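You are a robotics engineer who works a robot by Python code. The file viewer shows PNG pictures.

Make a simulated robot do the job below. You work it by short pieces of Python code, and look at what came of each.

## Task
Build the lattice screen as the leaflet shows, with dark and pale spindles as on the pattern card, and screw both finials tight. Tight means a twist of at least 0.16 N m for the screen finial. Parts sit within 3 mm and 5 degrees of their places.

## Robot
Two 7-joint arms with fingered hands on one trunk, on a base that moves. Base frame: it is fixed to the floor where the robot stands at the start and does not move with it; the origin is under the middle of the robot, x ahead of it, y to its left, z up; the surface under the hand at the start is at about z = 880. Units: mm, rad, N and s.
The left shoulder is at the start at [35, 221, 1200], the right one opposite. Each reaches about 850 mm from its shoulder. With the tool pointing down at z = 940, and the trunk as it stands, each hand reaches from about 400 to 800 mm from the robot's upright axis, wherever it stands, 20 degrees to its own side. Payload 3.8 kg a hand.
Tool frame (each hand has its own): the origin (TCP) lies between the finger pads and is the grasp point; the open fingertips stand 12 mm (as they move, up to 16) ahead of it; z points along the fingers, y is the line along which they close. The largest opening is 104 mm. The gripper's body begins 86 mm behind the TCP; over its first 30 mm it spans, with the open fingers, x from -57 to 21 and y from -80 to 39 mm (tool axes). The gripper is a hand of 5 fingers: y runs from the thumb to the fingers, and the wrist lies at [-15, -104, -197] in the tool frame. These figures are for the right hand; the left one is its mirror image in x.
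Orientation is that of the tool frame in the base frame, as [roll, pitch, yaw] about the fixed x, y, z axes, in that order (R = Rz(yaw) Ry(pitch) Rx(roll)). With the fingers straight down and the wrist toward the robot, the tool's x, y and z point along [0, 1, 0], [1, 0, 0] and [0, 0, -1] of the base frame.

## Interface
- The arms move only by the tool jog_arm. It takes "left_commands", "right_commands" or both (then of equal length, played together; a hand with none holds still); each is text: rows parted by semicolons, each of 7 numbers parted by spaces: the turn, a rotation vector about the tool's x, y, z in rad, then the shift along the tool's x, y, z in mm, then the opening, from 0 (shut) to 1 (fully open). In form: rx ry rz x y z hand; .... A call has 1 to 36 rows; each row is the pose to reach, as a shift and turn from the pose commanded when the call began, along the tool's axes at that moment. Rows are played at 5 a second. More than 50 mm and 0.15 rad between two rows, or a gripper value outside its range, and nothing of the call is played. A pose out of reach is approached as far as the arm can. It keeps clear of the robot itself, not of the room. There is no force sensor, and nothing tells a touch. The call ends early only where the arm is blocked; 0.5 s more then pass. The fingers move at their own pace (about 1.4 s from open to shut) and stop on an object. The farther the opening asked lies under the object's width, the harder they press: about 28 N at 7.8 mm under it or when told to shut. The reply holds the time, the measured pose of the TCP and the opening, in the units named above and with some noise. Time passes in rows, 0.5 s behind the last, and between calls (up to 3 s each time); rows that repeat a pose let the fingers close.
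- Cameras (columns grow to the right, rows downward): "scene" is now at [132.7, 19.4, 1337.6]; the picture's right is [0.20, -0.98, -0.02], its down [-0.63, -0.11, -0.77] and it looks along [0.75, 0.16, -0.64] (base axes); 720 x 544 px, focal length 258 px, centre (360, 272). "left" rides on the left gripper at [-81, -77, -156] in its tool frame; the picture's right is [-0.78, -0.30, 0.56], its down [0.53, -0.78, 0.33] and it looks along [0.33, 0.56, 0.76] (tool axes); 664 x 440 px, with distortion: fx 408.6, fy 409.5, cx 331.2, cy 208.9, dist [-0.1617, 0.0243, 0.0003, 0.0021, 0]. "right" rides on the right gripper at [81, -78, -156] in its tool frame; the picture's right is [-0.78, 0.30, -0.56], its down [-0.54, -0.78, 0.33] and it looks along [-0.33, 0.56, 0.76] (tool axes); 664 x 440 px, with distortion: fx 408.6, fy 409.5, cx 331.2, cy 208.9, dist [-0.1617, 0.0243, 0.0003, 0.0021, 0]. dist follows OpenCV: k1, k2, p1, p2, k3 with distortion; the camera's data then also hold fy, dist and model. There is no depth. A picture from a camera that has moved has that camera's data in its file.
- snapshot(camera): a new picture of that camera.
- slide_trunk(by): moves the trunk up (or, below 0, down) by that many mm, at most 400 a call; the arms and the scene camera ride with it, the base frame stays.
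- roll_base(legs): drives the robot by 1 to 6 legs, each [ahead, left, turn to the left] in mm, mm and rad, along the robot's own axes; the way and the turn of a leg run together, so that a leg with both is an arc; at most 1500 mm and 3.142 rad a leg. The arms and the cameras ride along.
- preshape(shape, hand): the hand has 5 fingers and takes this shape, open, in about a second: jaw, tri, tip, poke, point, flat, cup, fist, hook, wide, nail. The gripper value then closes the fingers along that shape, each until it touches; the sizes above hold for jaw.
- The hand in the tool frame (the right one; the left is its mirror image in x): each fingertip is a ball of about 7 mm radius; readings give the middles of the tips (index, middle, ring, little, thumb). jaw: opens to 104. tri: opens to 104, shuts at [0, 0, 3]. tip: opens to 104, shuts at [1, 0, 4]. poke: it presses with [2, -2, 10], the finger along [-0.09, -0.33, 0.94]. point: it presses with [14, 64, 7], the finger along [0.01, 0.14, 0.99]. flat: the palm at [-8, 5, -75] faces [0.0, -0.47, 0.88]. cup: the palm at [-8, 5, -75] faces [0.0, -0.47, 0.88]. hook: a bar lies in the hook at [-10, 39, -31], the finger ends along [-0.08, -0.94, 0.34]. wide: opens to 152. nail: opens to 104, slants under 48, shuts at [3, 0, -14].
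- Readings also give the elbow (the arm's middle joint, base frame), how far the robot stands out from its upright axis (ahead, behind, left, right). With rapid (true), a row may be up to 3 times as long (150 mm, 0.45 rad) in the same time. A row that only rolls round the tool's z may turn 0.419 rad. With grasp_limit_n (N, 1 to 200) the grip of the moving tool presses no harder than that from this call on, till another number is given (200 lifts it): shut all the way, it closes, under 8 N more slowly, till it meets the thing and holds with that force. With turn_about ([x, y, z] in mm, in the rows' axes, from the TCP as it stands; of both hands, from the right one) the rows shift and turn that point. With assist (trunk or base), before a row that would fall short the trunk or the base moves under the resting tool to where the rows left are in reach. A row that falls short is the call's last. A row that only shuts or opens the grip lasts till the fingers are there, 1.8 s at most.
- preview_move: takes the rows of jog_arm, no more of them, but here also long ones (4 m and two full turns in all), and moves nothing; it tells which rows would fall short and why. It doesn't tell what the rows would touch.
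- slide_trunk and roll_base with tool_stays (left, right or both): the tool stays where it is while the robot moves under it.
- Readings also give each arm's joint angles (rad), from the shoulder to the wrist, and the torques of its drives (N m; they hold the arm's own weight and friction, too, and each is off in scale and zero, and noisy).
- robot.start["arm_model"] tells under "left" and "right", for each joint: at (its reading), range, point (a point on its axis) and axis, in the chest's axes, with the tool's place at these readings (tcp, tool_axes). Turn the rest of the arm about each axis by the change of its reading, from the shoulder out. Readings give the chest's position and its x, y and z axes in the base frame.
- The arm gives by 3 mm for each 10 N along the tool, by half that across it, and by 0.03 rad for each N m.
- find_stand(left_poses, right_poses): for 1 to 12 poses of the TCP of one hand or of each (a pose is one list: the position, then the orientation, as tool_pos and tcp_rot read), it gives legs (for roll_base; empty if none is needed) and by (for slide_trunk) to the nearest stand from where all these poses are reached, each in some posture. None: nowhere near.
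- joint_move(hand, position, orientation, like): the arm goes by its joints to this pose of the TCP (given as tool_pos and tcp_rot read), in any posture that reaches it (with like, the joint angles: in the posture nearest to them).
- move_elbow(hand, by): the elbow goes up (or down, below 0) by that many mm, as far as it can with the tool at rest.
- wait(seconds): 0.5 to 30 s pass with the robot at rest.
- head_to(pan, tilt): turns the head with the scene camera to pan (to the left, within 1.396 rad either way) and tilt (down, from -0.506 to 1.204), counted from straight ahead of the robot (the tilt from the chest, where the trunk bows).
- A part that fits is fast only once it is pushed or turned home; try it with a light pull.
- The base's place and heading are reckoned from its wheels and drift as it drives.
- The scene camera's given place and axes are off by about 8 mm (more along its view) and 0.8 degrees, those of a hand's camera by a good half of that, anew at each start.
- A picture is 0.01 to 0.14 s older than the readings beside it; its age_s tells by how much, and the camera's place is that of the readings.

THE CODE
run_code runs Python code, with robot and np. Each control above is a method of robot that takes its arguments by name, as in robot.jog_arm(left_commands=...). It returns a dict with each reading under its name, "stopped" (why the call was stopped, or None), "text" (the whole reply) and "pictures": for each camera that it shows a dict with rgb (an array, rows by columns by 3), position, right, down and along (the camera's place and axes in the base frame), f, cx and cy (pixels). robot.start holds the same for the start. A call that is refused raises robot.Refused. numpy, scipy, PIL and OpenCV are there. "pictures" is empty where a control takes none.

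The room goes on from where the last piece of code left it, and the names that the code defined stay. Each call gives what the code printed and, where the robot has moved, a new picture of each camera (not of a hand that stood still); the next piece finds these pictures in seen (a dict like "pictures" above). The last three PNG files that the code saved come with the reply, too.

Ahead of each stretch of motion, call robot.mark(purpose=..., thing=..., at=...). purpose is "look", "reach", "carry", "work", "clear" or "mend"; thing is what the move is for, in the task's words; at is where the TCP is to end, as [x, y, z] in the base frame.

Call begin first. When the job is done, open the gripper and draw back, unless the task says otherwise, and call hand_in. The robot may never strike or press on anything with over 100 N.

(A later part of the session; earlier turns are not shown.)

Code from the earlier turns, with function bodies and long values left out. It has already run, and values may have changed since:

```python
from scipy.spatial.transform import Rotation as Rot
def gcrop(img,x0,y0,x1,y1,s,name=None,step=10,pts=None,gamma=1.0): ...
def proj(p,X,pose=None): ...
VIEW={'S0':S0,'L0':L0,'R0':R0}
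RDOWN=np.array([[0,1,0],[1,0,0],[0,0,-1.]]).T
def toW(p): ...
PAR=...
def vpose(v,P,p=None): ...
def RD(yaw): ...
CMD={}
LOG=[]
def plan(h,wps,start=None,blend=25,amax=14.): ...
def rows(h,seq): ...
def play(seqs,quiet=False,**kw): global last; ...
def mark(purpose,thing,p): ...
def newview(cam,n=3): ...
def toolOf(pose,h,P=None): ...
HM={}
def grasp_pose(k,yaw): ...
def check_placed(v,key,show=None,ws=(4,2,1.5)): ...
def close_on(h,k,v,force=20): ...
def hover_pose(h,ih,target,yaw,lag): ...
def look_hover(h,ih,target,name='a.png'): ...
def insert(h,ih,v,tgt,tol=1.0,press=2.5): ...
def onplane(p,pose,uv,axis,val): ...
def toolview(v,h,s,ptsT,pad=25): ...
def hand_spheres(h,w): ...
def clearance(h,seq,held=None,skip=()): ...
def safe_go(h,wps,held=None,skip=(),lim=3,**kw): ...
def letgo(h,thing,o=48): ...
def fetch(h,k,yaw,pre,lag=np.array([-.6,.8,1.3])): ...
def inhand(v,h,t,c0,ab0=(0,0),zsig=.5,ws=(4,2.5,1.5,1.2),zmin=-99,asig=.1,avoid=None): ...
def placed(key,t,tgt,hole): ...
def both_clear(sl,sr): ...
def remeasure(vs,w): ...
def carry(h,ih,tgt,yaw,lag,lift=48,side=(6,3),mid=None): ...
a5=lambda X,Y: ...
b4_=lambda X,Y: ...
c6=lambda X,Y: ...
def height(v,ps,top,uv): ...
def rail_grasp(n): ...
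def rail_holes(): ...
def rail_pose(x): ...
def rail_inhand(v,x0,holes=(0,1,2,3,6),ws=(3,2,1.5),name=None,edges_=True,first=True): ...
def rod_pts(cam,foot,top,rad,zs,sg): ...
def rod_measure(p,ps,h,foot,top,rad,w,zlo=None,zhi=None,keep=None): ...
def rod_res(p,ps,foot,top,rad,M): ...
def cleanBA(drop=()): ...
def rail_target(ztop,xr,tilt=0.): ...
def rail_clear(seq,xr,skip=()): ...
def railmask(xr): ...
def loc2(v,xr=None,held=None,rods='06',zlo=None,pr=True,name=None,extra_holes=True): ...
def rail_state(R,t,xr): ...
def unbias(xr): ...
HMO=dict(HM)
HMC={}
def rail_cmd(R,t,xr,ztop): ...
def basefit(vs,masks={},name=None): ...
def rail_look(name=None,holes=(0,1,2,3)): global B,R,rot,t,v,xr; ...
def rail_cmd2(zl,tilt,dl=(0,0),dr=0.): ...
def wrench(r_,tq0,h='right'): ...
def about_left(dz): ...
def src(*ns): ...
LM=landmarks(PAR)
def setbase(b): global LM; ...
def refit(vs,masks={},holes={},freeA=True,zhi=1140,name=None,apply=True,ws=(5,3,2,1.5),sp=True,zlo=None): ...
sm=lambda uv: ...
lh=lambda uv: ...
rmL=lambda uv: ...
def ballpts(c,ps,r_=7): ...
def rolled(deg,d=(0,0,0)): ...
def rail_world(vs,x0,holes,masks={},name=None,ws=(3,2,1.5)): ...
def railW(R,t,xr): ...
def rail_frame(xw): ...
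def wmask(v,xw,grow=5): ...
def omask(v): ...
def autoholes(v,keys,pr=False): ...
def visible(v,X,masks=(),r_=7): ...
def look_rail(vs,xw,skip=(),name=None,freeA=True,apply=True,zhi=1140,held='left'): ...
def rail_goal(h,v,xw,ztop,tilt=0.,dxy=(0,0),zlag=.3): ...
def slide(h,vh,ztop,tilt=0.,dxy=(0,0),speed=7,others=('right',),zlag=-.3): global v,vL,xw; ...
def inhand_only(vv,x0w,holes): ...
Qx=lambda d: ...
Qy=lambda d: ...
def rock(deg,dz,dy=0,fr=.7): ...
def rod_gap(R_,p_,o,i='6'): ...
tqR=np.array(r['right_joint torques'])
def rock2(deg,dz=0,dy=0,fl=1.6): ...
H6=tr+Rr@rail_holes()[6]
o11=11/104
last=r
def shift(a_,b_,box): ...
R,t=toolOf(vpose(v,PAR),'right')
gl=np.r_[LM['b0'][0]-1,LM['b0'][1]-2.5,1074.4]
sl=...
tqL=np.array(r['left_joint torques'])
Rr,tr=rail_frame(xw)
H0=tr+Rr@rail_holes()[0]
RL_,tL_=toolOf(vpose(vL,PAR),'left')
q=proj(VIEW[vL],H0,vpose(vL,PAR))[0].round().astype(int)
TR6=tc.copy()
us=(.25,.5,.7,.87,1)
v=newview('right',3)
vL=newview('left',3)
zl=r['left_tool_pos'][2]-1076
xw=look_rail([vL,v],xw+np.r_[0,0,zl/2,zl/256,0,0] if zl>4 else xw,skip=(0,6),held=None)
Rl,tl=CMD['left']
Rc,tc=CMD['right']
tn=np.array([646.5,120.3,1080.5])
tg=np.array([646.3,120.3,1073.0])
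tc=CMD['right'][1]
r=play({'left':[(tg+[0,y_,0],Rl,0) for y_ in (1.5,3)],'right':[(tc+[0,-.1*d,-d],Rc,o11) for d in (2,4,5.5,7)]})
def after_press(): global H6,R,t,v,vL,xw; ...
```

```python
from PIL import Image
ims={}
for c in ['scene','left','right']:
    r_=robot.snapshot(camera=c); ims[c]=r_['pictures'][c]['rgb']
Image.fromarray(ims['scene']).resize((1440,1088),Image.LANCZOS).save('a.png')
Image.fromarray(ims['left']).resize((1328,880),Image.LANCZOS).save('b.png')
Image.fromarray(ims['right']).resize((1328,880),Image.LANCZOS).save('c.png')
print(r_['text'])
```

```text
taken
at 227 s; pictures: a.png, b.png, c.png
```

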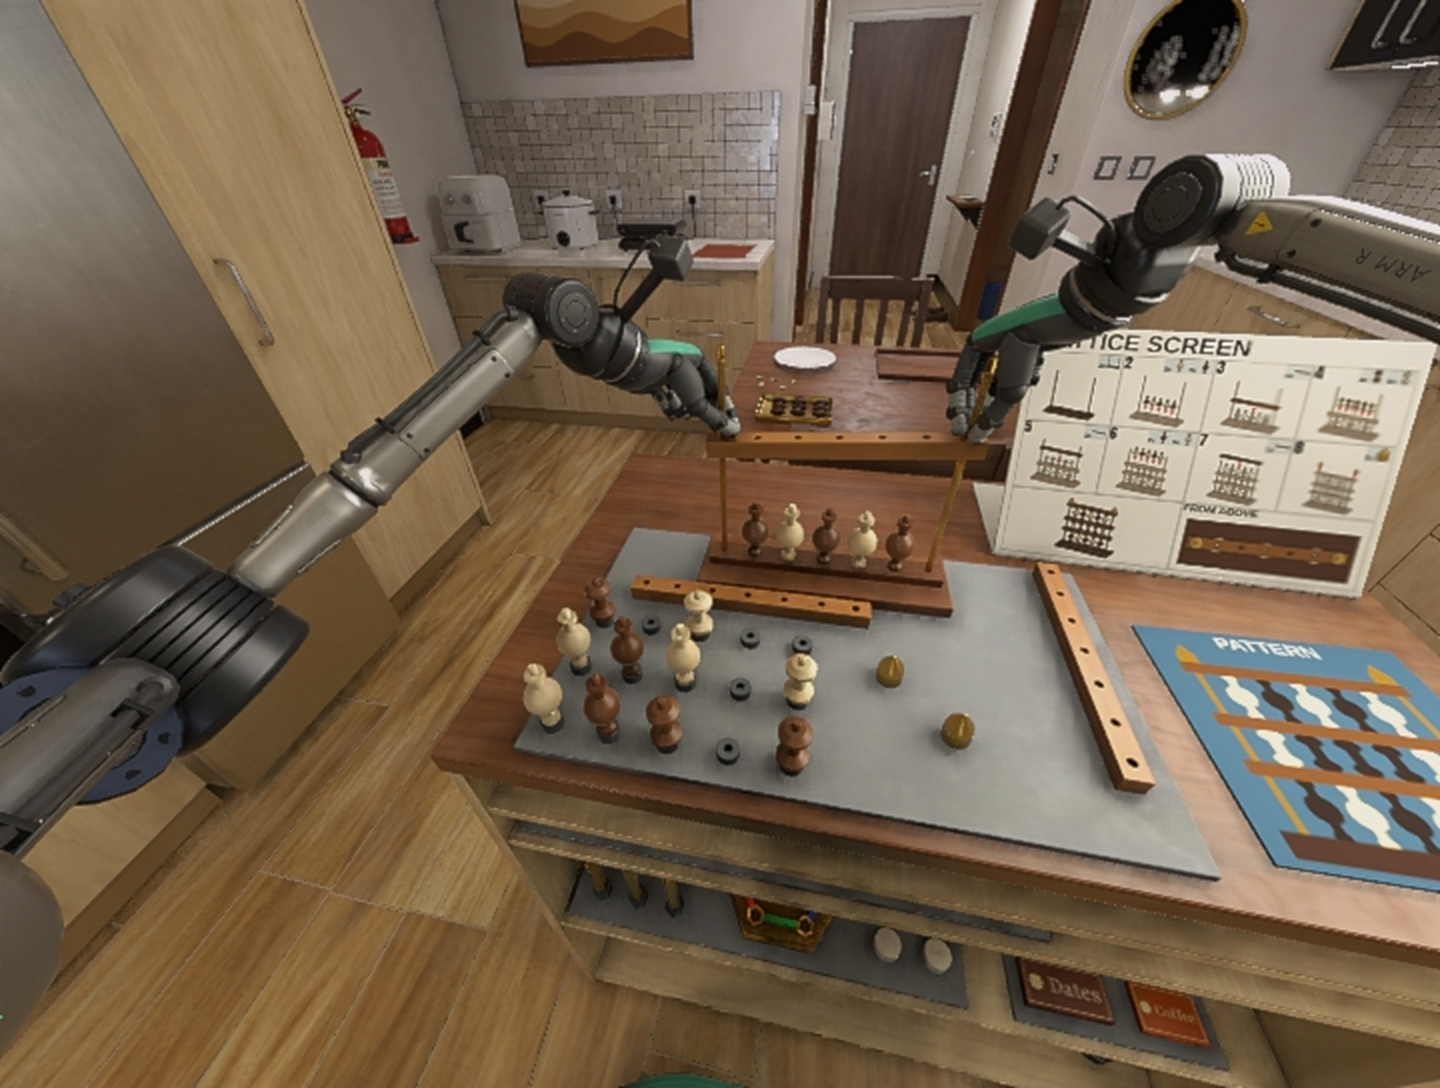

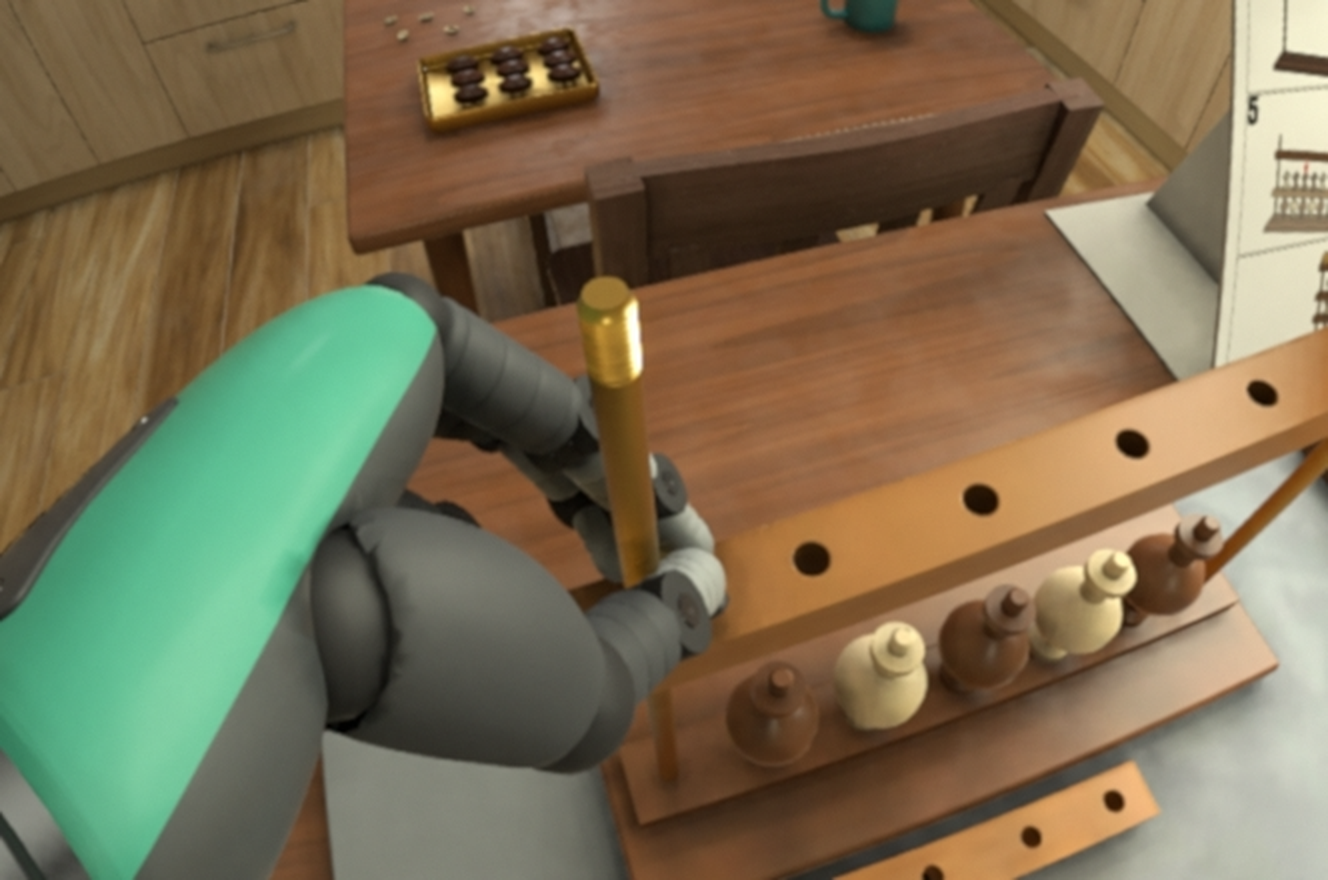

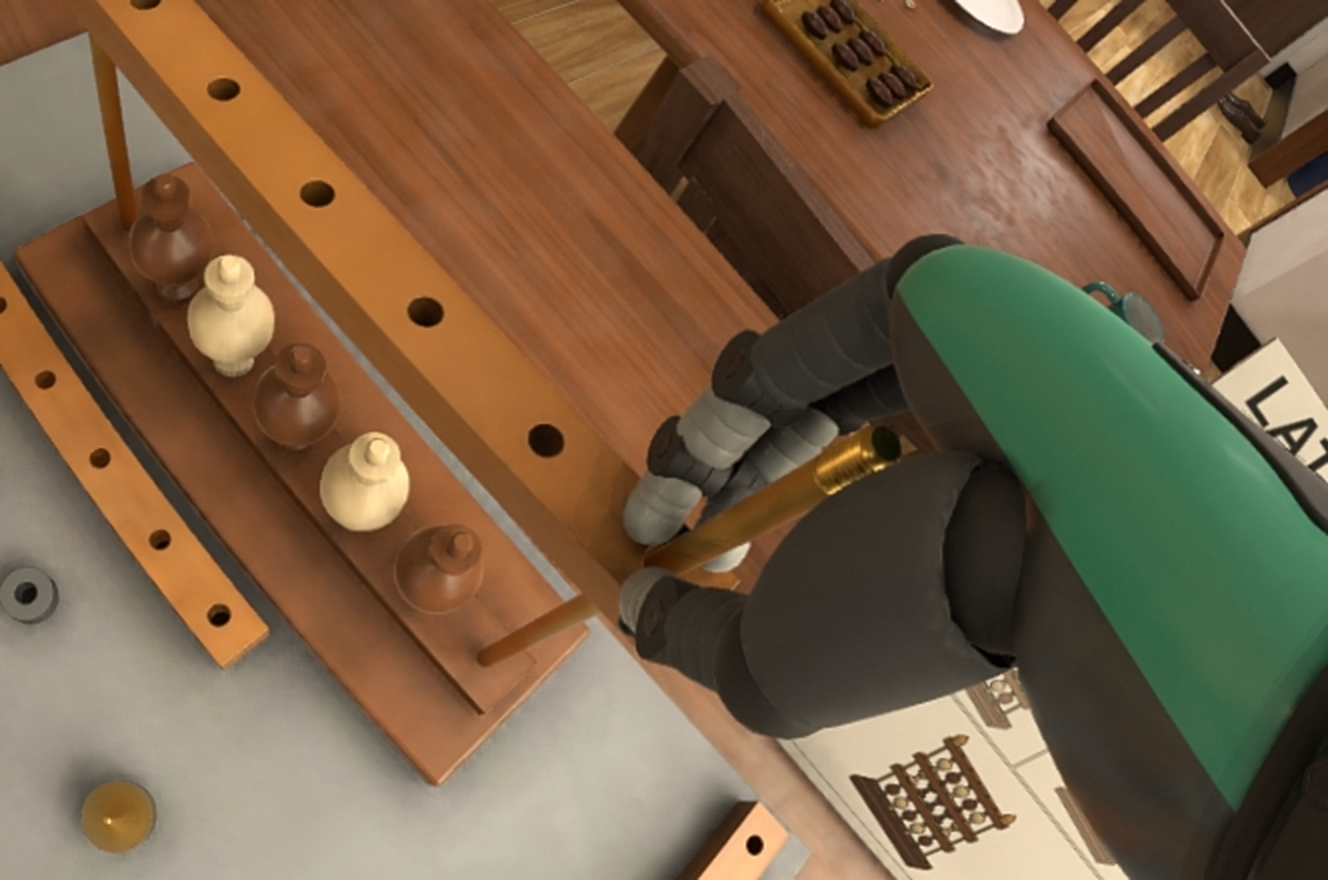

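```python
print(len(LOG), list(VIEW.keys()))
for i,(c,r_) in enumerate(LOG):
    if r_['clock']<110: continue
    s='%3d t=%6.1f '%(i,r_['clock'])
    for h in ['left','right']:
        p=toW(np.array(r_[h+'_tool_pos'])); s+=' | %s cmd %s act-cmd %s w%5.1f %s'%(h[0],np.round(c[h][1],1),np.round(p-c[h][1],1),r_[h+'_grip_width'],r_[h+'_shape'])
    print(s)
```

```text
L2', 'R2', 'S2', 'L3', 'S3', 'R3', 'L4', 'L5', 'S4', 'L6', 'L7', 'L8', 'L9', 'L10', 'L11', 'L12', 'S5', 'R4', 'L13', 'L14', 'L15', 'L16', 'L17', 'L18', 'L19', 'L20', 'L21', 'R5', 'L22', 'R6', 'R7', 'L23', 'R8', 'R9', 'R10', 'R11', 'R12', 'R13', 'S6', 'R14', 'R15', 'S7', 'L24', 'R16', 'R17', 'R18', 'R19', 'R20', 'L25', 'R21', 'R22', 'S8', 'R23', 'L26', 'S9', 'R24', 'R25', 'R26', 'R27', 'R28', 'R29', 'S10', 'R30', 'R31', 'S11', 'R32', 'L27', 'S12', 'R33', 'L28', 'R34', 'R35', 'R36', 'S13', 'R37', 'L29', 'S14', 'R38', 'R39', 'R40', 'L30', 'R41', 'R42', 'R43', 'L31', 'R44', 'L32', 'L33', 'R45', 'L34', 'R46', 'L35', 'R47', 'R48', 'L36', 'S15', 'R49', 'L37', 'S16', 'R50', 'L38', 'R51', 'L39', 'R52', 'L40', 'R53', 'L41', 'R54', 'L42', 'S17', 'R55', 'S18', 'R56', 'L43', 'R57', 'L44', 'R58', 'L45', 'R59', 'L46', 'R60', 'L47', 'R61', 'L48', 'R62', 'L49', 'R63', 'L50', 'R64', 'L51']
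 50 t= 110.9  | l cmd [ 616.1 -138.5  902.8] act-cmd [-1.6 -1.3 12.9] w  0.0 tri | r cmd [ 648.4 -123.5 1177. ] act-cmd [ 1.8  0.2 -0.4] w 42.6 tri
 51 t= 112.1  | l cmd [ 616.1 -138.5  902.8] act-cmd [-1.6 -1.3 12.9] w  0.0 tri | r cmd [ 647.3 -119.  1142.8] act-cmd [ 0.6 -1.2  1. ] w 42.6 tri
 52 t= 114.4  | l cmd [ 616.1 -138.5  902.8] act-cmd [-1.6 -1.3 12.9] w  0.0 tri | r cmd [ 647.3 -119.  1142.8] act-cmd [-1.8  2.4 -4.7] w 11.1 tri
 53 t= 115.8  | l cmd [ 616.1 -138.5  898.8] act-cmd [-0.8 -1.7 16.8] w  0.0 tri | r cmd [ 647.3 -119.  1157.8] act-cmd [ -1.1   0.9 -17.6] w  8.6 tri
 54 t= 118.3  | l cmd [ 616.1 -138.5  898.8] act-cmd [-1.3 -1.4 16.8] w  0.0 tri | r cmd [ 647.3 -119.  1140.8] act-cmd [ 1.3 -0.6  0.7] w 47.0 tri
 55 t= 120.2  | l cmd [ 616.1 -138.5  898.8] act-cmd [-1.3 -1.4 16.8] w  0.0 tri | r cmd [ 647.4   -8.  1171.9] act-cmd [-0.9 -0.3 -0.9] w 44.2 tri
 56 t= 122.3  | l cmd [ 616.1 -138.5  898.8] act-cmd [-1.2 -1.5 16.8] w  0.0 tri | r cmd [ 648.5   -7.  1172.2] act-cmd [ 0.  -1.8 -0.7] w 18.1 tri
 57 t= 126.9  | l cmd [ 648.1  121.8 1220.1] act-cmd [-1.1  0.1  0.8] w  0.0 tri | r cmd [ 648.5   -7.  1172.2] act-cmd [ 0.2 -1.3 -1.5] w 16.7 tri
 58 t= 130.8  | l cmd [ 648.3  123.6 1181.1] act-cmd [-2.4  0.5 11.8] w  0.0 poke | r cmd [ 648.5   -7.  1172.2] act-cmd [ 0.3 -1.6 -1.1] w 16.4 tri
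 59 t= 132.3  | l cmd [ 649.3  122.6 1169.1] act-cmd [-3.4  2.5 23.7] w  0.0 poke | r cmd [ 648.5   -7.  1172.2] act-cmd [-0.2 -1.7 -1. ] w 16.4 tri
 60 t= 133.8  | l cmd [ 649.3  122.6 1169.1] act-cmd [-5.2 -4.4  7.2] w  0.0 poke | r cmd [ 648.8   -7.  1172.2] act-cmd [-1.1 -0.6 -1.2] w 13.5 tri
 61 t= 136.0  | l cmd [ 639.3  132.6 1224.1] act-cmd [-1.4  0.8 -0.4] w  0.0 poke | r cmd [ 648.8   -7.  1172.2] act-cmd [ 1.8 -1.  -2.7] w 13.0 tri
 62 t= 137.7  | l cmd [ 639.3  132.6 1224.1] act-cmd [-3.4  1.4  1. ] w  0.0 poke | r cmd [ 649.9   -8.2 1157.7] act-cmd [ 0.9 -1.   9.7] w 14.0 tri
 63 t= 140.0  | l cmd [ 639.3  132.6 1224.1] act-cmd [-1.   0.7  0.2] w  0.0 poke | r cmd [ 649.9   -8.2 1165.7] act-cmd [ 0.8 -1.1  0. ] w 43.5 tri
 64 t= 141.4  | l cmd [ 639.3  132.6 1224.1] act-cmd [-0.9  0.7  0.1] w  0.0 poke | r cmd [ 650.   -55.7 1173.8] act-cmd [-1.1  1.1  0.8] w 42.1 tri
 65 t= 143.1  | l cmd [ 639.3  132.6 1224.1] act-cmd [-1.1  0.9  0.1] w  0.0 poke | r cmd [ 649.3  -55.7 1173.8] act-cmd [0.4 0.1 0.9] w 22.3 tri
 66 t= 144.5  | l cmd [ 639.3  132.6 1224.1] act-cmd [-2.4  0.2  1. ] w  0.0 poke | r cmd [ 649.1  -55.7 1161.7] act-cmd [-0.5  0.2 10.2] w 22.9 tri
 67 t= 145.6  | l cmd [ 639.3  132.6 1224.1] act-cmd [-2.8  0.3  1.5] w  0.0 poke | r cmd [ 648.8  -55.7 1158.6] act-cmd [-1.9  1.5 12.6] w 23.3 tri
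 68 t= 149.0  | l cmd [ 639.3  132.6 1224.1] act-cmd [-2.   0.5 -0.2] w 97.8 tri | r cmd [ 648.8  -55.7 1170.6] act-cmd [-0.5 -1.   1. ] w 45.0 tri
 69 t= 153.3  | l cmd [ 650.4   47.3 1165.2] act-cmd [-0.8 -0.2  0.3] w 40.7 tri | r cmd [ 650.8 -136.6 1219.4] act-cmd [1.1 0.4 0.4] w 29.2 tri
 70 t= 156.8  | l cmd [ 648.9   47.3 1165.2] act-cmd [ 0.3 -0.1 -1.9] w 18.2 tri | r cmd [ 650.8 -136.6 1219.4] act-cmd [1.5 0.5 0.2] w  0.0 poke
 71 t= 158.3  | l cmd [ 648.9   47.3 1165.2] act-cmd [ 0.2 -0.3 -1.7] w 17.4 tri | r cmd [ 648.7 -136.2 1192.4] act-cmd [ 1.5 -0.9  1.8] w  0.0 poke
 72 t= 159.8  | l cmd [ 648.9   47.3 1165.2] act-cmd [-1.1 -0.4 -1.3] w 17.3 tri | r cmd [ 648.7 -134.5 1176.4] act-cmd [-1.1 -1.6 13.2] w  0.0 poke
 73 t= 161.5  | l cmd [ 649.7   47.6 1153.3] act-cmd [-0.1  0.4 -0.8] w 16.8 tri | r cmd [ 644.7 -142.5 1218.4] act-cmd [-0.7 -1.5 -0.3] w  0.0 poke
 74 t= 162.8  | l cmd [ 648.9   47.5 1127.2] act-cmd [-0.7 -1.5 -1. ] w 17.2 tri | r cmd [ 644.7 -142.5 1218.4] act-cmd [-1.5 -0.7 -1.1] w  0.0 poke
 75 t= 164.3  | l cmd [ 648.6   47.2 1090.4] act-cmd [-0.4 -1.2 -1. ] w 17.5 tri | r cmd [ 644.7 -142.5 1218.4] act-cmd [-1.4 -1.2 -1.2] w  0.0 poke
 76 t= 165.3  | l cmd [ 648.8   47.2 1067.9] act-cmd [-0.8 -1.3 10.5] w 17.8 tri | r cmd [ 644.7 -142.5 1218.4] act-cmd [-1.2 -1.1  0.7] w  0.0 poke
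 77 t= 169.7  | l cmd [ 648.8   47.2 1078.4] act-cmd [-0.2 -1.3  0.8] w 17.3 tri | r cmd [ 648.  -131.8 1095.5] act-cmd [-2.1 -0.  -1.3] w 41.1 tri
 78 t= 171.6  | l cmd [ 648.8   47.2 1078.4] act-cmd [-0.2 -1.3  0.8] w 17.3 tri | r cmd [ 648.  -131.8 1097. ] act-cmd [-1.2 -0.8 -2.1] w 18.7 tri
 79 t= 173.1  | l cmd [ 648.8   46.7 1078.4] act-cmd [-0.3 -0.7  1. ] w 17.2 tri | r cmd [ 648.  -132.3 1084. ] act-cmd [-0.4  0.2  8.8] w 19.0 tri
 80 t= 174.1  | l cmd [ 649.1   45.7 1078.5] act-cmd [-0.1  0.1  0.9] w 16.6 tri | r cmd [ 648.2 -133.3 1081.1] act-cmd [-0.8  0.5 12.1] w 18.4 tri
 81 t= 175.2  | l cmd [ 648.8   45.2 1078.4] act-cmd [-0.5  0.6  0.9] w 16.6 tri | r cmd [ 648.  -133.8 1076. ] act-cmd [ 0.6  0.5 11.9] w 18.4 tri
 82 t= 176.2  | l cmd [ 648.8   37.7 1070.4] act-cmd [-0.5  7.3  8.4] w 16.9 tri | r cmd [ 648.  -137.8 1076. ] act-cmd [ 0.7  3.4 13.3] w 18.4 tri
 83 t= 177.6  | l cmd [ 648.8   46.3 1088. ] act-cmd [-0.6 -1.1 -7.6] w 16.7 tri | r cmd [ 648.2 -133.3 1077.5] act-cmd [ 1.2 -0.8 11.6] w 18.0 tri
 84 t= 178.5  | l cmd [ 648.8   46.3 1092.5] act-cmd [ -1.1  -0.4 -11.2] w 16.6 tri | r cmd [ 648.2 -131.3 1076.5] act-cmd [ 0.8 -3.2 13.1] w 18.0 tri
 85 t= 180.4  | l cmd [ 648.8   46.  1079. ] act-cmd [-1.8  0.   1.2] w 17.1 tri | r cmd [ 648.3 -133.5 1088. ] act-cmd [-1.  -1.9  0.2] w 39.7 tri
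 86 t= 184.2  | l cmd [ 648.8   46.  1079. ] act-cmd [-1.8  0.1  1.2] w 16.9 tri | r cmd [ 648.  -134.6 1118.7] act-cmd [-0.1 -0.2 -0.2] w  8.4 tri
 87 t= 186.1  | l cmd [ 648.8   46.  1079. ] act-cmd [-1.5 -0.7  1.2] w 17.4 tri | r cmd [ 648.  -134.6 1092.7] act-cmd [-0.7 -0.2 19.1] w  7.3 tri
 88 t= 187.8  | l cmd [ 648.6   41.  1078.9] act-cmd [-2.5  3.8  1.4] w 17.4 tri | r cmd [ 647.7 -136.6 1092.6] act-cmd [-1.8  1.6 19.8] w  7.6 tri
 89 t= 190.3  | l cmd [ 648.5   46.  1079. ] act-cmd [-1.6  2.   0.3] w 17.5 tri | r cmd [ 647.6 -135.4 1091.5] act-cmd [ 0.6  1.4 19.9] w  8.3 tri
 90 t= 193.0  | l cmd [ 648.5   43.  1076. ] act-cmd [-2.5  4.1  3.2] w 18.5 tri | r cmd [ 647.2 -135.5 1085.5] act-cmd [-0.3  0.1 25.2] w 10.0 tri
 91 t= 194.7  | l cmd [ 648.5   43.  1076. ] act-cmd [-2.5  4.   3.2] w 18.5 tri | r cmd [ 647.2 -135.5 1085.6] act-cmd [ 2.1  0.9 27.2] w 11.0 tri
 92 t= 212.4  | l cmd [ 647.8   45.3 1079.5] act-cmd [0.5 0.1 0.3] w 44.4 tri | r cmd [ 647.2 -135.5 1085.6] act-cmd [ 0.2  2.8 24.3] w 13.7 tri
 93 t= 216.1  | l cmd [ 647.7  119.7 1074. ] act-cmd [-1.2 -1.2  1. ] w 44.4 tri | r cmd [ 647.2 -135.5 1085.6] act-cmd [ 0.1  2.9 24.3] w 13.7 tri
 94 t= 218.1  | l cmd [ 646.5  121.2 1074. ] act-cmd [-2.3 -1.3 -0.4] w 19.2 tri | r cmd [ 647.2 -135.5 1085.6] act-cmd [ 0.1  2.9 24.3] w 13.7 tri
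 95 t= 219.5  | l cmd [ 646.5  123.7 1087.5] act-cmd [ 0.6 -3.5 -7.5] w 17.1 tri | r cmd [ 647.2 -129.5 1085.6] act-cmd [ 1.3 -2.2 23.7] w 13.7 tri
 96 t= 221.0  | l cmd [ 646.3  120.3 1073. ] act-cmd [ 0.1  0.4 15.2] w 18.8 tri | r cmd [ 647.2 -134.5 1085.6] act-cmd [ 0.3  1.7 22.9] w 13.9 tri
 97 t= 222.5  | l cmd [ 646.3  123.3 1073. ] act-cmd [ 2.  -5.3 13.8] w 10.6 tri | r cmd [ 647.2 -135.2 1078.6] act-cmd [ 0.1  2.2 29.8] w 14.0 tri
at 227 s; pictures: none, as the robot has not moved
```

```python
import io,contextlib,copy
def quietfit(vs,g):
    rh={}
    for v in vs:
        Rr,tr=rail_frame(g); b_=omask(v); rh[v]=[i for i in range(1,6) if visible(v,tr+Rr@rail_holes()[i],(b_,))]
    with contextlib.redirect_stdout(io.StringIO()):
        x=rail_world(vs,g,rh,masks={v:omask(v) for v in vs})
    return x
def ends(x):
    Rr,tr=rail_frame(x); Hh=rail_holes()[[0,6]]@Rr.T+tr
    return 'top z L %.1f R %.1f tilt %.2f roll %.2f yaw %.2f centre %s'%(Hh[0,2],Hh[1,2],*np.degrees(x[3:]),x[:2].round(2))
for vs,z,tl in [(['L32','R44'],1161,0),(['L33','R45'],1135,0),(['L34','R46'],1098,-1),(['L35','R47'],1091,-4.4),(['L36','R48'],1091,-4.4),(['L39','R51'],1091,-4.4),(['L42','R54'],1091,-4.4),(['L46','R59'],1091,-4.4),(['L50','R63'],1091,-4.4),(['L51','R64'],1091,-4.4)]:
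    try:
        x=quietfit(vs,np.r_[648,-5.6,z,np.radians([tl,0,0])]); print(vs,ends(x))
    except Exception as e: print(vs,'ERR',e)
```

```text
['L32', 'R44'] top z L 1160.7 R 1157.7 tilt 0.66 roll -0.29 yaw -0.27 centre [650.12  -6.15]
['L33', 'R45'] top z L 1133.9 R 1131.2 tilt 0.60 roll -0.01 yaw -0.06 centre [649.33  -5.76]
['L34', 'R46'] top z L 1093.6 R 1102.8 tilt -2.06 roll 0.21 yaw -0.39 centre [649.42  -5.59]
['L35', 'R47'] top z L 1081.6 R 1102.7 tilt -4.72 roll -0.26 yaw -0.45 centre [648.55  -5.62]
['L36', 'R48'] top z L 1081.0 R 1102.4 tilt -4.81 roll -0.07 yaw -0.15 centre [648.47  -5.55]
['L39', 'R51'] top z L 1080.8 R 1100.6 tilt -4.43 roll -0.50 yaw -0.04 centre [648.97  -6.17]
['L42', 'R54'] top z L 1081.0 R 1102.0 tilt -4.72 roll 0.39 yaw 0.05 centre [648.29  -5.75]
['L46', 'R59'] top z L 1080.9 R 1101.6 tilt -4.65 roll -0.61 yaw 0.06 centre [647.53  -5.98]
['L50', 'R63'] top z L 1081.4 R 1101.4 tilt -4.47 roll -0.30 yaw 0.04 centre [647.86  -5.34]
['L51', 'R64'] top z L 1081.2 R 1100.7 tilt -4.37 roll -0.33 yaw 0.20 centre [647.62  -5.46]
at 227 s; pictures: none, as the robot has not moved
```

```python
for k in VIEW:
    if k[0] in 'LR' and 'read' in VIEW[k] and 85<VIEW[k]['read']['clock']<161:
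        print(k, VIEW[k]['read']['clock'], 'v'+k in PAR, end=' | ')
print()
for i,(c,r_) in enumerate(LOG):
    if not 80<r_['clock']<111: continue
    s='%3d t=%6.1f '%(i,r_['clock'])
    for h in ['left','right']:
        p=toW(np.array(r_[h+'_tool_pos'])); s+=' | %s cmd %s act-cmd %s w%5.1f %s'%(h[0],np.round(c[h][1],1),np.round(p-c[h][1],1),r_[h+'_grip_width'],r_[h+'_shape'])
    print(s, r_['stopped'])
```

```text
Traceback (most recent call last):
  File "code147", line 2, in <module>
    if k[0] in 'LR' and 'read' in VIEW[k] and 85<VIEW[k]['read']['clock']<161:
                                                 ~~~~~~~~~~~~~~~^^^^^^^^^
KeyError: 'clock'
at 227 s; pictures: none, as the robot has not moved
```

```python
for k in VIEW:
    if k[0] in 'LR' and 'read' in VIEW[k] and 80<VIEW[k]['read'].get('clock',0)<161:
        print(k, VIEW[k]['read']['clock'], 'v'+k in PAR, end=' | ')
print()
for i,(c,r_) in enumerate(LOG):
    if not 80<r_['clock']<111: continue
    s='%3d t=%6.1f '%(i,r_['clock'])
    for h in ['left','right']:
        p=toW(np.array(r_[h+'_tool_pos'])); s+=' | %s cmd %s act-cmd %s w%5.1f %s'%(h[0],np.round(c[h][1],1),np.round(p-c[h][1],1),r_[h+'_grip_width'],r_[h+'_shape'])
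    print(s, r_['stopped'])
```

```text
R15 80.4 True | L24 80.4 True | R16 84.1 True | R17 87.0 True | R18 88.3 True | R19 88.3 False | R20 89.7 True | L25 89.7 True | R21 90.8 True | R22 95.2 True | R23 97.9 True | L26 102.2 True | R24 102.2 False | R25 105.1 True | R26 106.4 True | R27 112.1 False | R28 115.8 False | R29 115.8 True | R30 115.8 True | R31 120.2 True | R32 128.5 True | L27 128.5 True | R33 130.8 True | L28 130.8 True | R34 132.3 True | R35 133.8 True | R36 136.0 True | R37 137.7 True | L29 137.7 True | R38 141.4 True | R39 144.5 True | R40 145.6 True | L30 154.9 True | R41 154.9 True | R42 158.3 True | R43 159.8 True | L31 159.8 True | 
 35 t=  80.4  | l cmd [ 520.  290. 1075.] act-cmd [-2.3 -0.6  1.6] w 48.0 tri | r cmd [ 646.9   -6.3 1014.9] act-cmd [  2.1  -0.3 128.9] w  8.9 tri stopped in row 8 (right hand): the arm was blocked; the commanded pose is now the measured one
 36 t=  82.6  | l cmd [ 520.  290. 1075.] act-cmd [-2.  -0.9  1.6] w 48.0 tri | r cmd [ 648.9   -6.6 1146.3] act-cmd [ 0.2  0.8 -0.7] w 43.0 tri None
 37 t=  84.1  | l cmd [ 520.  290. 1075.] act-cmd [-0.9  0.3  0.6] w 48.0 tri | r cmd [ 646.7   -7.  1171.1] act-cmd [ 2.4 -0.8 -4. ] w 42.6 tri None
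 38 t=  87.0  | l cmd [ 520.  290. 1075.] act-cmd [-0.5  0.1  0.4] w 48.0 tri | r cmd [ 646.8   -7.8 1172.3] act-cmd [-0.1  0.  -0.8] w 17.2 tri None
 39 t=  88.3  | l cmd [ 520.  290. 1075.] act-cmd [ 0.7 -0.  -0.5] w 48.0 tri | r cmd [ 646.6   -7.4 1179.9] act-cmd [ 1.8  0.2 -6.6] w 15.7 tri None
 40 t=  89.7  | l cmd [ 520.  290. 1075.] act-cmd [-1.5 -1.1  0.4] w 48.0 tri | r cmd [ 649.    -7.4 1172.9] act-cmd [-0.5  1.1  0.1] w 15.7 tri None
 41 t=  90.8  | l cmd [ 520.  290. 1075.] act-cmd [-2.   0.1  0.3] w 48.0 tri | r cmd [ 650.6   -7.7 1170.3] act-cmd [-0.1  0.2  2.8] w 16.1 tri None
 42 t=  93.4  | l cmd [ 520.  290. 1075.] act-cmd [-1.4  0.3  0. ] w 48.0 tri | r cmd [ 648.2   -7.7 1171.3] act-cmd [2.7 0.1 0.7] w 43.4 tri None
 43 t=  95.2  | l cmd [ 520.  290. 1075.] act-cmd [-1.4  0.4  0. ] w 48.0 tri | r cmd [ 647.4 -123.5 1160.1] act-cmd [-0.4  0.1 -0.8] w 43.4 tri None
 44 t=  96.9  | l cmd [ 520.  290. 1075.] act-cmd [-0.6  0.4 -0.4] w 48.0 tri | r cmd [ 647.4 -123.5 1160.1] act-cmd [-0.   0.  -0.4] w 20.3 tri None
 45 t=  97.9  | l cmd [ 520.  290. 1075.] act-cmd [-0.2  0.1 -0.5] w 48.0 tri | r cmd [ 647.4 -123.6 1166.1] act-cmd [-0.1 -2.2 -5.7] w 19.2 tri None
 46 t= 102.2  | l cmd [ 616.1 -138.5  926.3] act-cmd [-1.7 -0.9 -1. ] w  0.0 tri | r cmd [ 647.4 -123.5 1160.6] act-cmd [ 0.8 -0.9  0.1] w 20.2 tri None
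 47 t= 103.6  | l cmd [ 616.1 -138.5  913.8] act-cmd [-2.5 -0.1  4.2] w  0.0 tri | r cmd [ 647.4 -123.5 1160.6] act-cmd [ 0.4 -1.   0.1] w 20.2 tri None
 48 t= 105.1  | l cmd [ 616.1 -138.5  908.3] act-cmd [-1.3  2.1  9.2] w  0.0 tri | r cmd [ 647.4 -123.6 1171. ] act-cmd [ 0.6 -1.3 -6.2] w 19.8 tri None
 49 t= 106.4  | l cmd [ 616.1 -138.5  902.8] act-cmd [-1.3 -1.6 12.9] w  0.0 tri | r cmd [ 648.4 -123.5 1177. ] act-cmd [ 0.9 -0.4  7.7] w 11.9 tri None
 50 t= 110.9  | l cmd [ 616.1 -138.5  902.8] act-cmd [-1.6 -1.3 12.9] w  0.0 tri | r cmd [ 648.4 -123.5 1177. ] act-cmd [ 1.8  0.2 -0.4] w 42.6 tri None
at 227 s; pictures: none, as the robot has not moved
```

```python
for vs,z,tl in [(['R16'],1178,4.4),(['R17'],1178,4.4),(['R18'],1178,4.4),(['R20'],1178,4.4),(['R21'],1178,4.4),(['R31'],1178,4.4),(['R32','L27'],1178,4.4),(['R33','L28'],1178,4.4),(['R34'],1178,4.4),(['R35'],1178,-4.4),(['R36'],1178,-4.4),(['R37','L29'],1178,-4.4),(['R39'],1178,-4.4),(['R41','L30'],1178,-4.4),(['R42'],1178,-4.4),(['R43','L31'],1172,-1)]:
    try:
        x=quietfit(vs,np.r_[648.5,-6,z,np.radians([tl,0,0])]); print(vs,ends(x))
    except Exception as e: print(vs,'ERR',e)
```

```text
['R16'] top z L 1186.9 R 1168.6 tilt 4.11 roll 0.64 yaw -0.48 centre [648.43  -8.24]
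['R17'] top z L 1186.8 R 1168.6 tilt 4.08 roll 0.55 yaw -0.48 centre [648.5   -8.18]
['R18'] top z L 1187.2 R 1168.9 tilt 4.09 roll 0.55 yaw -0.48 centre [648.34  -8.28]
['R20'] top z L 1187.0 R 1168.2 tilt 4.23 roll 0.58 yaw -0.41 centre [648.43  -8.21]
['R21'] top z L 1186.7 R 1168.8 tilt 3.99 roll 0.97 yaw -0.44 centre [650.3   -7.42]
['R31'] top z L 1186.8 R 1167.9 tilt 4.25 roll -1.73 yaw 0.08 centre [648.75  -8.38]
['R32', 'L27'] top z L 1186.5 R 1165.7 tilt 4.67 roll -1.37 yaw 0.24 centre [649.99  -8.31]
['R33', 'L28'] top z L 1186.7 R 1168.2 tilt 4.18 roll -1.74 yaw -0.04 centre [649.18  -8.  ]
['R34'] top z L 1186.5 R 1167.5 tilt 4.28 roll -2.69 yaw -0.03 centre [649.2   -8.12]
['R35'] top z L 1163.0 R 1186.9 tilt -5.37 roll 3.81 yaw -0.59 centre [650.88  -5.81]
['R36'] top z L 1165.0 R 1182.8 tilt -4.03 roll 3.79 yaw -0.05 centre [650.95  -5.42]
['R37', 'L29'] top z L 1165.4 R 1184.3 tilt -4.25 roll 2.33 yaw -0.25 centre [650.84  -5.97]
['R39'] top z L 1166.1 R 1184.1 tilt -4.03 roll -0.21 yaw 0.04 centre [650.28  -6.12]
['R41', 'L30'] top z L 1166.5 R 1185.3 tilt -4.22 roll 3.81 yaw -0.41 centre [650.88  -6.31]
['R42'] top z L 1167.1 R 1182.6 tilt -3.50 roll 2.25 yaw 0.46 centre [650.79  -4.85]
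['R43', 'L31'] top z L 1169.2 R 1176.1 tilt -1.55 roll 2.52 yaw -0.32 centre [649.62  -7.01]
at 227 s; pictures: none, as the robot has not moved
```

```python
for i in (59,72,79,85,89,94,97):
    c=LOG[i][0]; print(i,{h:np.degrees(Rot.from_matrix(c[h][0]@RDOWN.T).as_rotvec()).round(1).tolist() for h in c}, LOG[i][1]['right_fingertips'][0],LOG[i][1]['left_fingertips'][0])
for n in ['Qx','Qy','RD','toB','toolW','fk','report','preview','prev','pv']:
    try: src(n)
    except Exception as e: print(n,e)
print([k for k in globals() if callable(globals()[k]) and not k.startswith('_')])
print(hand_spheres('left',20).round(0))
```

```text
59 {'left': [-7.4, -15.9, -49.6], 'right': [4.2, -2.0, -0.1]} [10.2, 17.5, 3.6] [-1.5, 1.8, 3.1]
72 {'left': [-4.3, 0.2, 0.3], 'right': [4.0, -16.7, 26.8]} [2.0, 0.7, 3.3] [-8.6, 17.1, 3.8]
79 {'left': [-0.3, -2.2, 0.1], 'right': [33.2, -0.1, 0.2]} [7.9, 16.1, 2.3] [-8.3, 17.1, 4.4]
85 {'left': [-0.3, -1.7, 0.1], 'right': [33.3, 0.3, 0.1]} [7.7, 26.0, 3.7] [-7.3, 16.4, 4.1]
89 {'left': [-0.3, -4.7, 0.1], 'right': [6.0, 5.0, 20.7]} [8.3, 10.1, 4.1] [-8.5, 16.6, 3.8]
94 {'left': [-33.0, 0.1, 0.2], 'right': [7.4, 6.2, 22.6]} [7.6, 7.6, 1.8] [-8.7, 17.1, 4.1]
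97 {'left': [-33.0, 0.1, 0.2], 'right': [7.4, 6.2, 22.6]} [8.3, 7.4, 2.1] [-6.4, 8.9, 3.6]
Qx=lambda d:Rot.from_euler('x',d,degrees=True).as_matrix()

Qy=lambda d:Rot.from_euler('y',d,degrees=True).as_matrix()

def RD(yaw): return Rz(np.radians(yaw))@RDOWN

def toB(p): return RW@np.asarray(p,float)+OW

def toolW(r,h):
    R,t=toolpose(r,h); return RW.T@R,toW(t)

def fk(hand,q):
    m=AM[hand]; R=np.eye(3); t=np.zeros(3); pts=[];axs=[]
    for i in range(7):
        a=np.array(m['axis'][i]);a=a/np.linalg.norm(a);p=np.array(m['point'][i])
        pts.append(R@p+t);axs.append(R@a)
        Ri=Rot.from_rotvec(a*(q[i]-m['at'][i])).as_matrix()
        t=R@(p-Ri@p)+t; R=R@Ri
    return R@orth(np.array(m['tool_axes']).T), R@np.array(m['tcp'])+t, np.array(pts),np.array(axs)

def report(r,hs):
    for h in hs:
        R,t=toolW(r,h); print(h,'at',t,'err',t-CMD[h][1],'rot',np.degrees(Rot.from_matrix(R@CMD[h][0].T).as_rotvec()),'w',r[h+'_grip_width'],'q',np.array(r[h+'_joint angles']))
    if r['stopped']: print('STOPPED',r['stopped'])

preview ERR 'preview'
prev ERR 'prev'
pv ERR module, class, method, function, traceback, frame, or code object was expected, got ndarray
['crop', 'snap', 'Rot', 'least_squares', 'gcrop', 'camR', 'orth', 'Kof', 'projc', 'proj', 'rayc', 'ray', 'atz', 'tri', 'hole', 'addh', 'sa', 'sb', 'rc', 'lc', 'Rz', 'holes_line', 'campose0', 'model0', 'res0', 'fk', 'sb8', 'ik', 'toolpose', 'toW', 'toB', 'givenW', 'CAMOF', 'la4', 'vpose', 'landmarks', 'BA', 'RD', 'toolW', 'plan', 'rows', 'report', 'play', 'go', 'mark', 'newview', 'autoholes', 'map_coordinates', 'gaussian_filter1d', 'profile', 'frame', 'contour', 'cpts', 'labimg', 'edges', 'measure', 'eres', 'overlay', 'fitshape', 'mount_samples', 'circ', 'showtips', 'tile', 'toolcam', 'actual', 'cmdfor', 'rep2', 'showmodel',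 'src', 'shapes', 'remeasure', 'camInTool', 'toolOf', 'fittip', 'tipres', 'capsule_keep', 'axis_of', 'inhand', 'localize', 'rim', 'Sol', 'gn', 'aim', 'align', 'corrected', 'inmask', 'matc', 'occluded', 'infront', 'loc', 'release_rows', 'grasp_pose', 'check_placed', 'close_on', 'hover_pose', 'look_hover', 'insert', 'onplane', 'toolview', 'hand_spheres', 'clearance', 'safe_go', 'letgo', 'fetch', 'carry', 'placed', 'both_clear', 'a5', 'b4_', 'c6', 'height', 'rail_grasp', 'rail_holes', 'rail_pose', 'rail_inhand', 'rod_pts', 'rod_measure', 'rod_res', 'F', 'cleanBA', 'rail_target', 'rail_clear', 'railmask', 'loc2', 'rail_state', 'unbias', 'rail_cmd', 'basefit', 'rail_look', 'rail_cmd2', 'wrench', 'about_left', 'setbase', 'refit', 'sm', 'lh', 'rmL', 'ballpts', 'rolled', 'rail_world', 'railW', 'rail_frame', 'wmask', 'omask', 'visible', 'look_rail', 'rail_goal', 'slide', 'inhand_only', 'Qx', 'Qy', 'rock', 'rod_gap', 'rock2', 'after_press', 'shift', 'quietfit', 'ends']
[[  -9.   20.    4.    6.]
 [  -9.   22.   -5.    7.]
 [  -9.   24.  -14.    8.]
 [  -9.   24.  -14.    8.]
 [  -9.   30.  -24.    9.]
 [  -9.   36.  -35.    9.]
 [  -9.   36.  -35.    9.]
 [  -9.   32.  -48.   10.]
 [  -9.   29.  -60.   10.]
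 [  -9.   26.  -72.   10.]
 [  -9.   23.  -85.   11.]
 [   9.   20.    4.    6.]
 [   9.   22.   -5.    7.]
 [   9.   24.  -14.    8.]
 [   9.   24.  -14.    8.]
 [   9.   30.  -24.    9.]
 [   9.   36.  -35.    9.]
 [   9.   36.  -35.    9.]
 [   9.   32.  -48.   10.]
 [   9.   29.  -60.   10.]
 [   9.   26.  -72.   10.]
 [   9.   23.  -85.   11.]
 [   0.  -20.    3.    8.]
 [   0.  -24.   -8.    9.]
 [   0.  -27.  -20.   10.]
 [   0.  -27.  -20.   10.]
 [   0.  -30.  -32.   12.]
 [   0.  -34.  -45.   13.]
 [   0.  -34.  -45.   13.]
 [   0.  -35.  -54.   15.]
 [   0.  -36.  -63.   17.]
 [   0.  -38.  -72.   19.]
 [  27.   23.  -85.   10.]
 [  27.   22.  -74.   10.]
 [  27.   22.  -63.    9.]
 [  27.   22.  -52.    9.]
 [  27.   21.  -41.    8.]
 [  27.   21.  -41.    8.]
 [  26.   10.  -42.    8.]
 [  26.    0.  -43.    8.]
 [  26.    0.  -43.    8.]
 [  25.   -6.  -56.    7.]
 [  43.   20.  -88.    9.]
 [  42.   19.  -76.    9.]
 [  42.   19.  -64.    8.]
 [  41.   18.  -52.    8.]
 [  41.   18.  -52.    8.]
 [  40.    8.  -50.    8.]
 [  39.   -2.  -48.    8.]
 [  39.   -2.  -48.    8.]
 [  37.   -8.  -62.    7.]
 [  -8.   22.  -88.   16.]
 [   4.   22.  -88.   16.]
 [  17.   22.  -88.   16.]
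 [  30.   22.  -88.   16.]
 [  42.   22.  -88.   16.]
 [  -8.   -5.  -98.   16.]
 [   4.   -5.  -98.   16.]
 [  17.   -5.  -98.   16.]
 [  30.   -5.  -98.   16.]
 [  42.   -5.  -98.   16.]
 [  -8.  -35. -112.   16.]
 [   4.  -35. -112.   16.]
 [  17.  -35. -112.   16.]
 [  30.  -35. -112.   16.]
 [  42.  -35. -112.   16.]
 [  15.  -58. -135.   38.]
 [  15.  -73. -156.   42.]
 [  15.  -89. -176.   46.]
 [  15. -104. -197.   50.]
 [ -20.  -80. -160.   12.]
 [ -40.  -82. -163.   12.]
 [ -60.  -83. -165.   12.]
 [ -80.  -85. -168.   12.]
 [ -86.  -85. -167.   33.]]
at 227 s; pictures: none, as the robot has not moved
```

```python
RPK=Qx(8)@Rot.from_rotvec(np.radians([4,-16.7,26.8])).as_matrix()@RDOWN
tipk=np.array([2.0,0.7,3.3])
pk=LM['t0']+[0,0,7]-RPK@tipk; print('poke TCP',pk)
LC=Qx(-40)@RDOWN; pc=np.array([647.6,102.5,1049.])
Rr0=CMD['right'][0]; Rl0=CMD['left'][0]
sr=plan('right',[((647.5,-134.3,1113),Rr0,11,9)])
sr+=plan('right',[((647.5,-134.3,1125),Rr0,30,8),((647.5,-134.3,1215),Rr0,30,32),((647,-60,1228),None,30,42),(pk+[0,0,32],RPK,30,42)],start=(sr[-1][1],sr[-1][0],sr[-1][2]))
sl=plan('left',[((647.4,119.5,1091),Rl0,0,6)])
sl+=[(sl[-1][0],Rl0,48/104)]*4
sl+=plan('left',[((647.6,112,1075),Qx(-38)@RDOWN,48,10),(pc,LC,48,10)],start=(Rl0,sl[-1][0],48/104))
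print(len(sr),len(sl))
clearance('left',sl[5:] ,skip=()); clearance('left',((pc,LC,48/104),(pc,LC,8/104),(pc+[0,0,30],LC,8/104)))
both_clear(sl,sr); both_clear([(pc,LC,.1),(pc+[0,0,35],LC,.1)],[(pk,RPK,0)]*2)
n=max(len(sl),len(sr)); sl2=sl+[sl[-1]]*(n-len(sl)); sr2=sr+[sr[-1]]*(n-len(sr))
print(robot.preview_move(left_commands=rows('left',sl2+[(pc+[0,0,35],LC,.1)]),right_commands=rows('right',sr2+[(pk-[0,0,30],RPK,0)]))['text'])
for p,R,o in sr[3:14]: print(p.round(0),round(o*104),rod_gap(R,p,o*104))
# left hand against the rail
Rr,tr=rail_frame(np.r_[647.6,-5.5,1091,np.radians([-4.45,0,0])])
def hand_rail(h,p,R,o,Rr=Rr,tr=tr):
    S=hand_spheres(h,o); X=(S[:,:3]@R.T+p-tr)@Rr; d=np.linalg.norm(np.maximum(abs(X-[0,0,10])-[145,12,10],0),axis=1)-S[:,3]; k=np.argsort(d)[:3]; return [(S[j,:3].round(0).tolist(),d[j].round(1).item()) for j in k]
for p,R,o in sl[6:]: print(p.round(0),hand_rail('left',p,R,o*104))
```

```text
poke TCP [ 646.75  119.32 1190.95]
18 15
clear [('b0', 9.1), ((0, 1), 50.1), ((0, 2), 74.8), ((0, 3), 107.1)]
clear [('b0', 12.7), ((0, 1), 45.1), ((0, 2), 71.4), ((0, 3), 104.9)]
hands apart [182. 181. 180. 179. 179. 180. 181. 184. 195. 208. 199. 176. 146. 112.  76.  46.  29.  23.]
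hands apart [16. 18.]
every row is in reach
left fingertips at the last pose, as now bent (base frame): [[681.0, 179.0, 1086.0], [681.0, 193.0, 1078.0], [643.0, 239.0, 1117.0], [637.0, 251.0, 1114.0], [668.0, 178.0, 1090.0]]
right fingertips at the last pose, as now bent (base frame): [[662.0, 210.0, 1163.0], [676.0, 199.0, 1164.0], [669.0, 157.0, 1218.0], [676.0, 147.0, 1221.0], [656.0, 193.0, 1156.0]]
[ 647. -134. 1107.] 11 [([8.0, -5.0, -98.0], 8.3), ([8.0, 22.0, -88.0], 11.0)]
[ 648. -134. 1113.] 11 [([-0.0, -38.0, -72.0], 13.5), ([-0.0, -36.0, -63.0], 13.9)]
[ 648. -134. 1120.] 22 [([-0.0, -36.0, -63.0], 14.1), ([-0.0, -30.0, -32.0], 14.4)]
[ 648. -134. 1128.] 30 [([-0.0, -36.0, -54.0], 15.6), ([-0.0, -32.0, -32.0], 15.9)]
[ 648. -134. 1147.] 30 [([-0.0, -32.0, -32.0], 15.9), ([-0.0, -34.0, -45.0], 19.4)]
[ 648. -134. 1177.] 30 [([9.0, 31.0, -24.0], 25.4), ([-9.0, 31.0, -24.0], 25.6)]
[ 647. -131. 1205.] 30 [([-9.0, 31.0, -24.0], 45.0), ([9.0, 31.0, -24.0], 47.2)]
[ 647. -107. 1220.] 30 [([-9.0, 31.0, -24.0], 62.4), ([-0.0, -32.0, -32.0], 65.5)]
[ 647.  -67. 1226.] 30 [([-39.0, -2.0, -48.0], 83.1), ([-39.0, -2.0, -48.0], 83.1)]
[ 647.  -27. 1227.] 30 [([-39.0, -2.0, -48.0], 100.0), ([-39.0, -2.0, -48.0], 100.0)]
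[ 647.   14. 1226.] 30 [([-39.0, -2.0, -48.0], 124.8), ([-39.0, -2.0, -48.0], 124.8)]
[ 647.  120. 1091.] [([0.0, -31.0, 3.0], 12.2), ([9.0, 31.0, 4.0], 13.3), ([9.0, 32.0, -5.0], 15.8)]
[ 647.  120. 1091.] [([0.0, -31.0, 3.0], 12.2), ([9.0, 31.0, 4.0], 13.3), ([9.0, 32.0, -5.0], 15.8)]
[ 647.  118. 1087.] [([0.0, -31.0, 3.0], 11.1), ([9.0, 31.0, 4.0], 13.2), ([9.0, 32.0, -5.0], 14.4)]
[ 648.  115. 1082.] [([0.0, -31.0, 3.0], 10.8), ([9.0, 31.0, 4.0], 13.2), ([-9.0, 31.0, 4.0], 13.3)]
[ 648.  113. 1077.] [([0.0, -31.0, 3.0], 10.7), ([0.0, -34.0, -8.0], 12.9), ([-9.0, 31.0, 4.0], 13.2)]
[ 648.  111. 1071.] [([0.0, -31.0, 3.0], 10.7), ([26.0, 10.0, -42.0], 11.4), ([26.0, 0.0, -43.0], 12.4)]
[ 648.  108. 1063.] [([26.0, 10.0, -42.0], 7.3), ([26.0, 0.0, -43.0], 7.8), ([26.0, 0.0, -43.0], 7.8)]
[ 648.  105. 1055.] [([26.0, 10.0, -42.0], 5.2), ([26.0, 0.0, -43.0], 5.6), ([26.0, 0.0, -43.0], 5.6)]
[ 648.  102. 1049.] [([26.0, 10.0, -42.0], 3.6), ([26.0, 0.0, -43.0], 4.1), ([26.0, 0.0, -43.0], 4.1)]
at 227 s; pictures: scene
```

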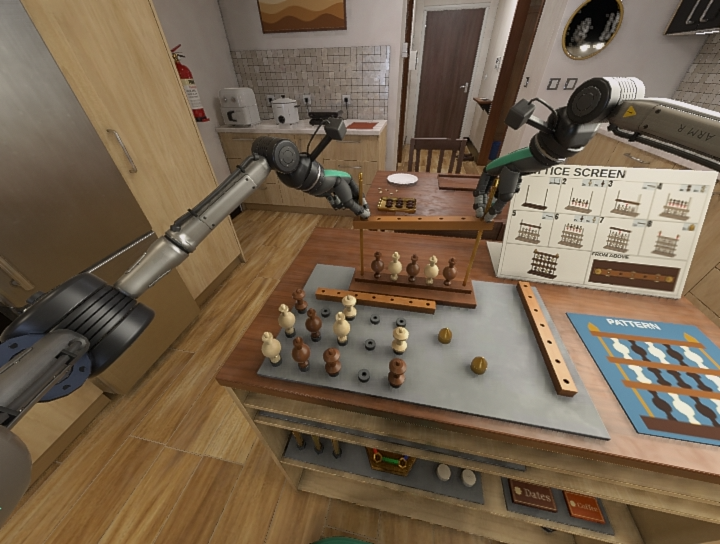

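```python
def apart(a,b):
    Z=[]
    for h,(p,R,o) in (('left',a),('right',b)):
        S=hand_spheres(h,o*104); Z.append((S,S[:,:3]@R.T+p))
    D=np.linalg.norm(Z[0][1][:,None]-Z[1][1][None],axis=-1)-Z[0][0][:,3:4]-Z[1][0][None,:,3]; i,j=np.unravel_index(D.argmin(),D.shape); return round(D.min(),1),Z[0][0][i,:3].round().tolist(),Z[1][0][j,:3].round().tolist()
for tx,py,yw in [(8,-16.7,27),(14,-16,27),(20,-16,27),(14,-10,27),(20,-10,27),(14,-10,15),(20,-12,10)]:
    Rk=Qx(tx)@Qy(py)@RD(yw); p_=LM['t0']+[0,0,7]-Rk@tipk
    f=Rk@np.array([-.09,-.33,.94])
    print(tx,py,yw,apart((pc,LC,.1),(p_,Rk,0)),apart((pc+[0,0,30],LC,.1),(p_,Rk,0)),'finger',f.round(2))
```

```text
8 -16.7 27 (np.float64(8.4), [-86.0, -85.0, -167.0], [-0.0, -38.0, -72.0]) (np.float64(6.6), [-86.0, -85.0, -167.0], [8.0, -35.0, -112.0]) finger [ 0.03 -0.09 -1.  ]
14 -16 27 (np.float64(13.4), [-86.0, -85.0, -167.0], [-0.0, -38.0, -72.0]) (np.float64(14.4), [-86.0, -85.0, -167.0], [-0.0, -38.0, -72.0]) finger [ 0.02  0.01 -1.  ]
20 -16 27 (np.float64(17.8), [-86.0, -85.0, -167.0], [-0.0, -38.0, -72.0]) (np.float64(20.3), [-86.0, -85.0, -167.0], [-0.0, -38.0, -72.0]) finger [ 0.02  0.12 -0.99]
14 -10 27 (np.float64(19.0), [-86.0, -85.0, -167.0], [-0.0, -36.0, -63.0]) (np.float64(17.9), [-86.0, -85.0, -167.0], [-0.0, -38.0, -72.0]) finger [-0.09  0.01 -1.  ]
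20 -10 27 (np.float64(22.9), [-86.0, -85.0, -167.0], [-0.0, -36.0, -63.0]) (np.float64(23.9), [-86.0, -85.0, -167.0], [-0.0, -38.0, -72.0]) finger [-0.09  0.12 -0.99]
14 -10 15 (np.float64(11.8), [-86.0, -85.0, -167.0], [-0.0, -36.0, -63.0]) (np.float64(10.0), [-86.0, -85.0, -167.0], [-0.0, -38.0, -72.0]) finger [-0.13  0.07 -0.99]
20 -12 10 (np.float64(11.1), [-86.0, -85.0, -167.0], [-0.0, -36.0, -63.0]) (np.float64(11.3), [-86.0, -85.0, -167.0], [-0.0, -38.0, -72.0]) finger [-0.11  0.2  -0.97]
at 227 s; pictures: none, as the robot has not moved
```

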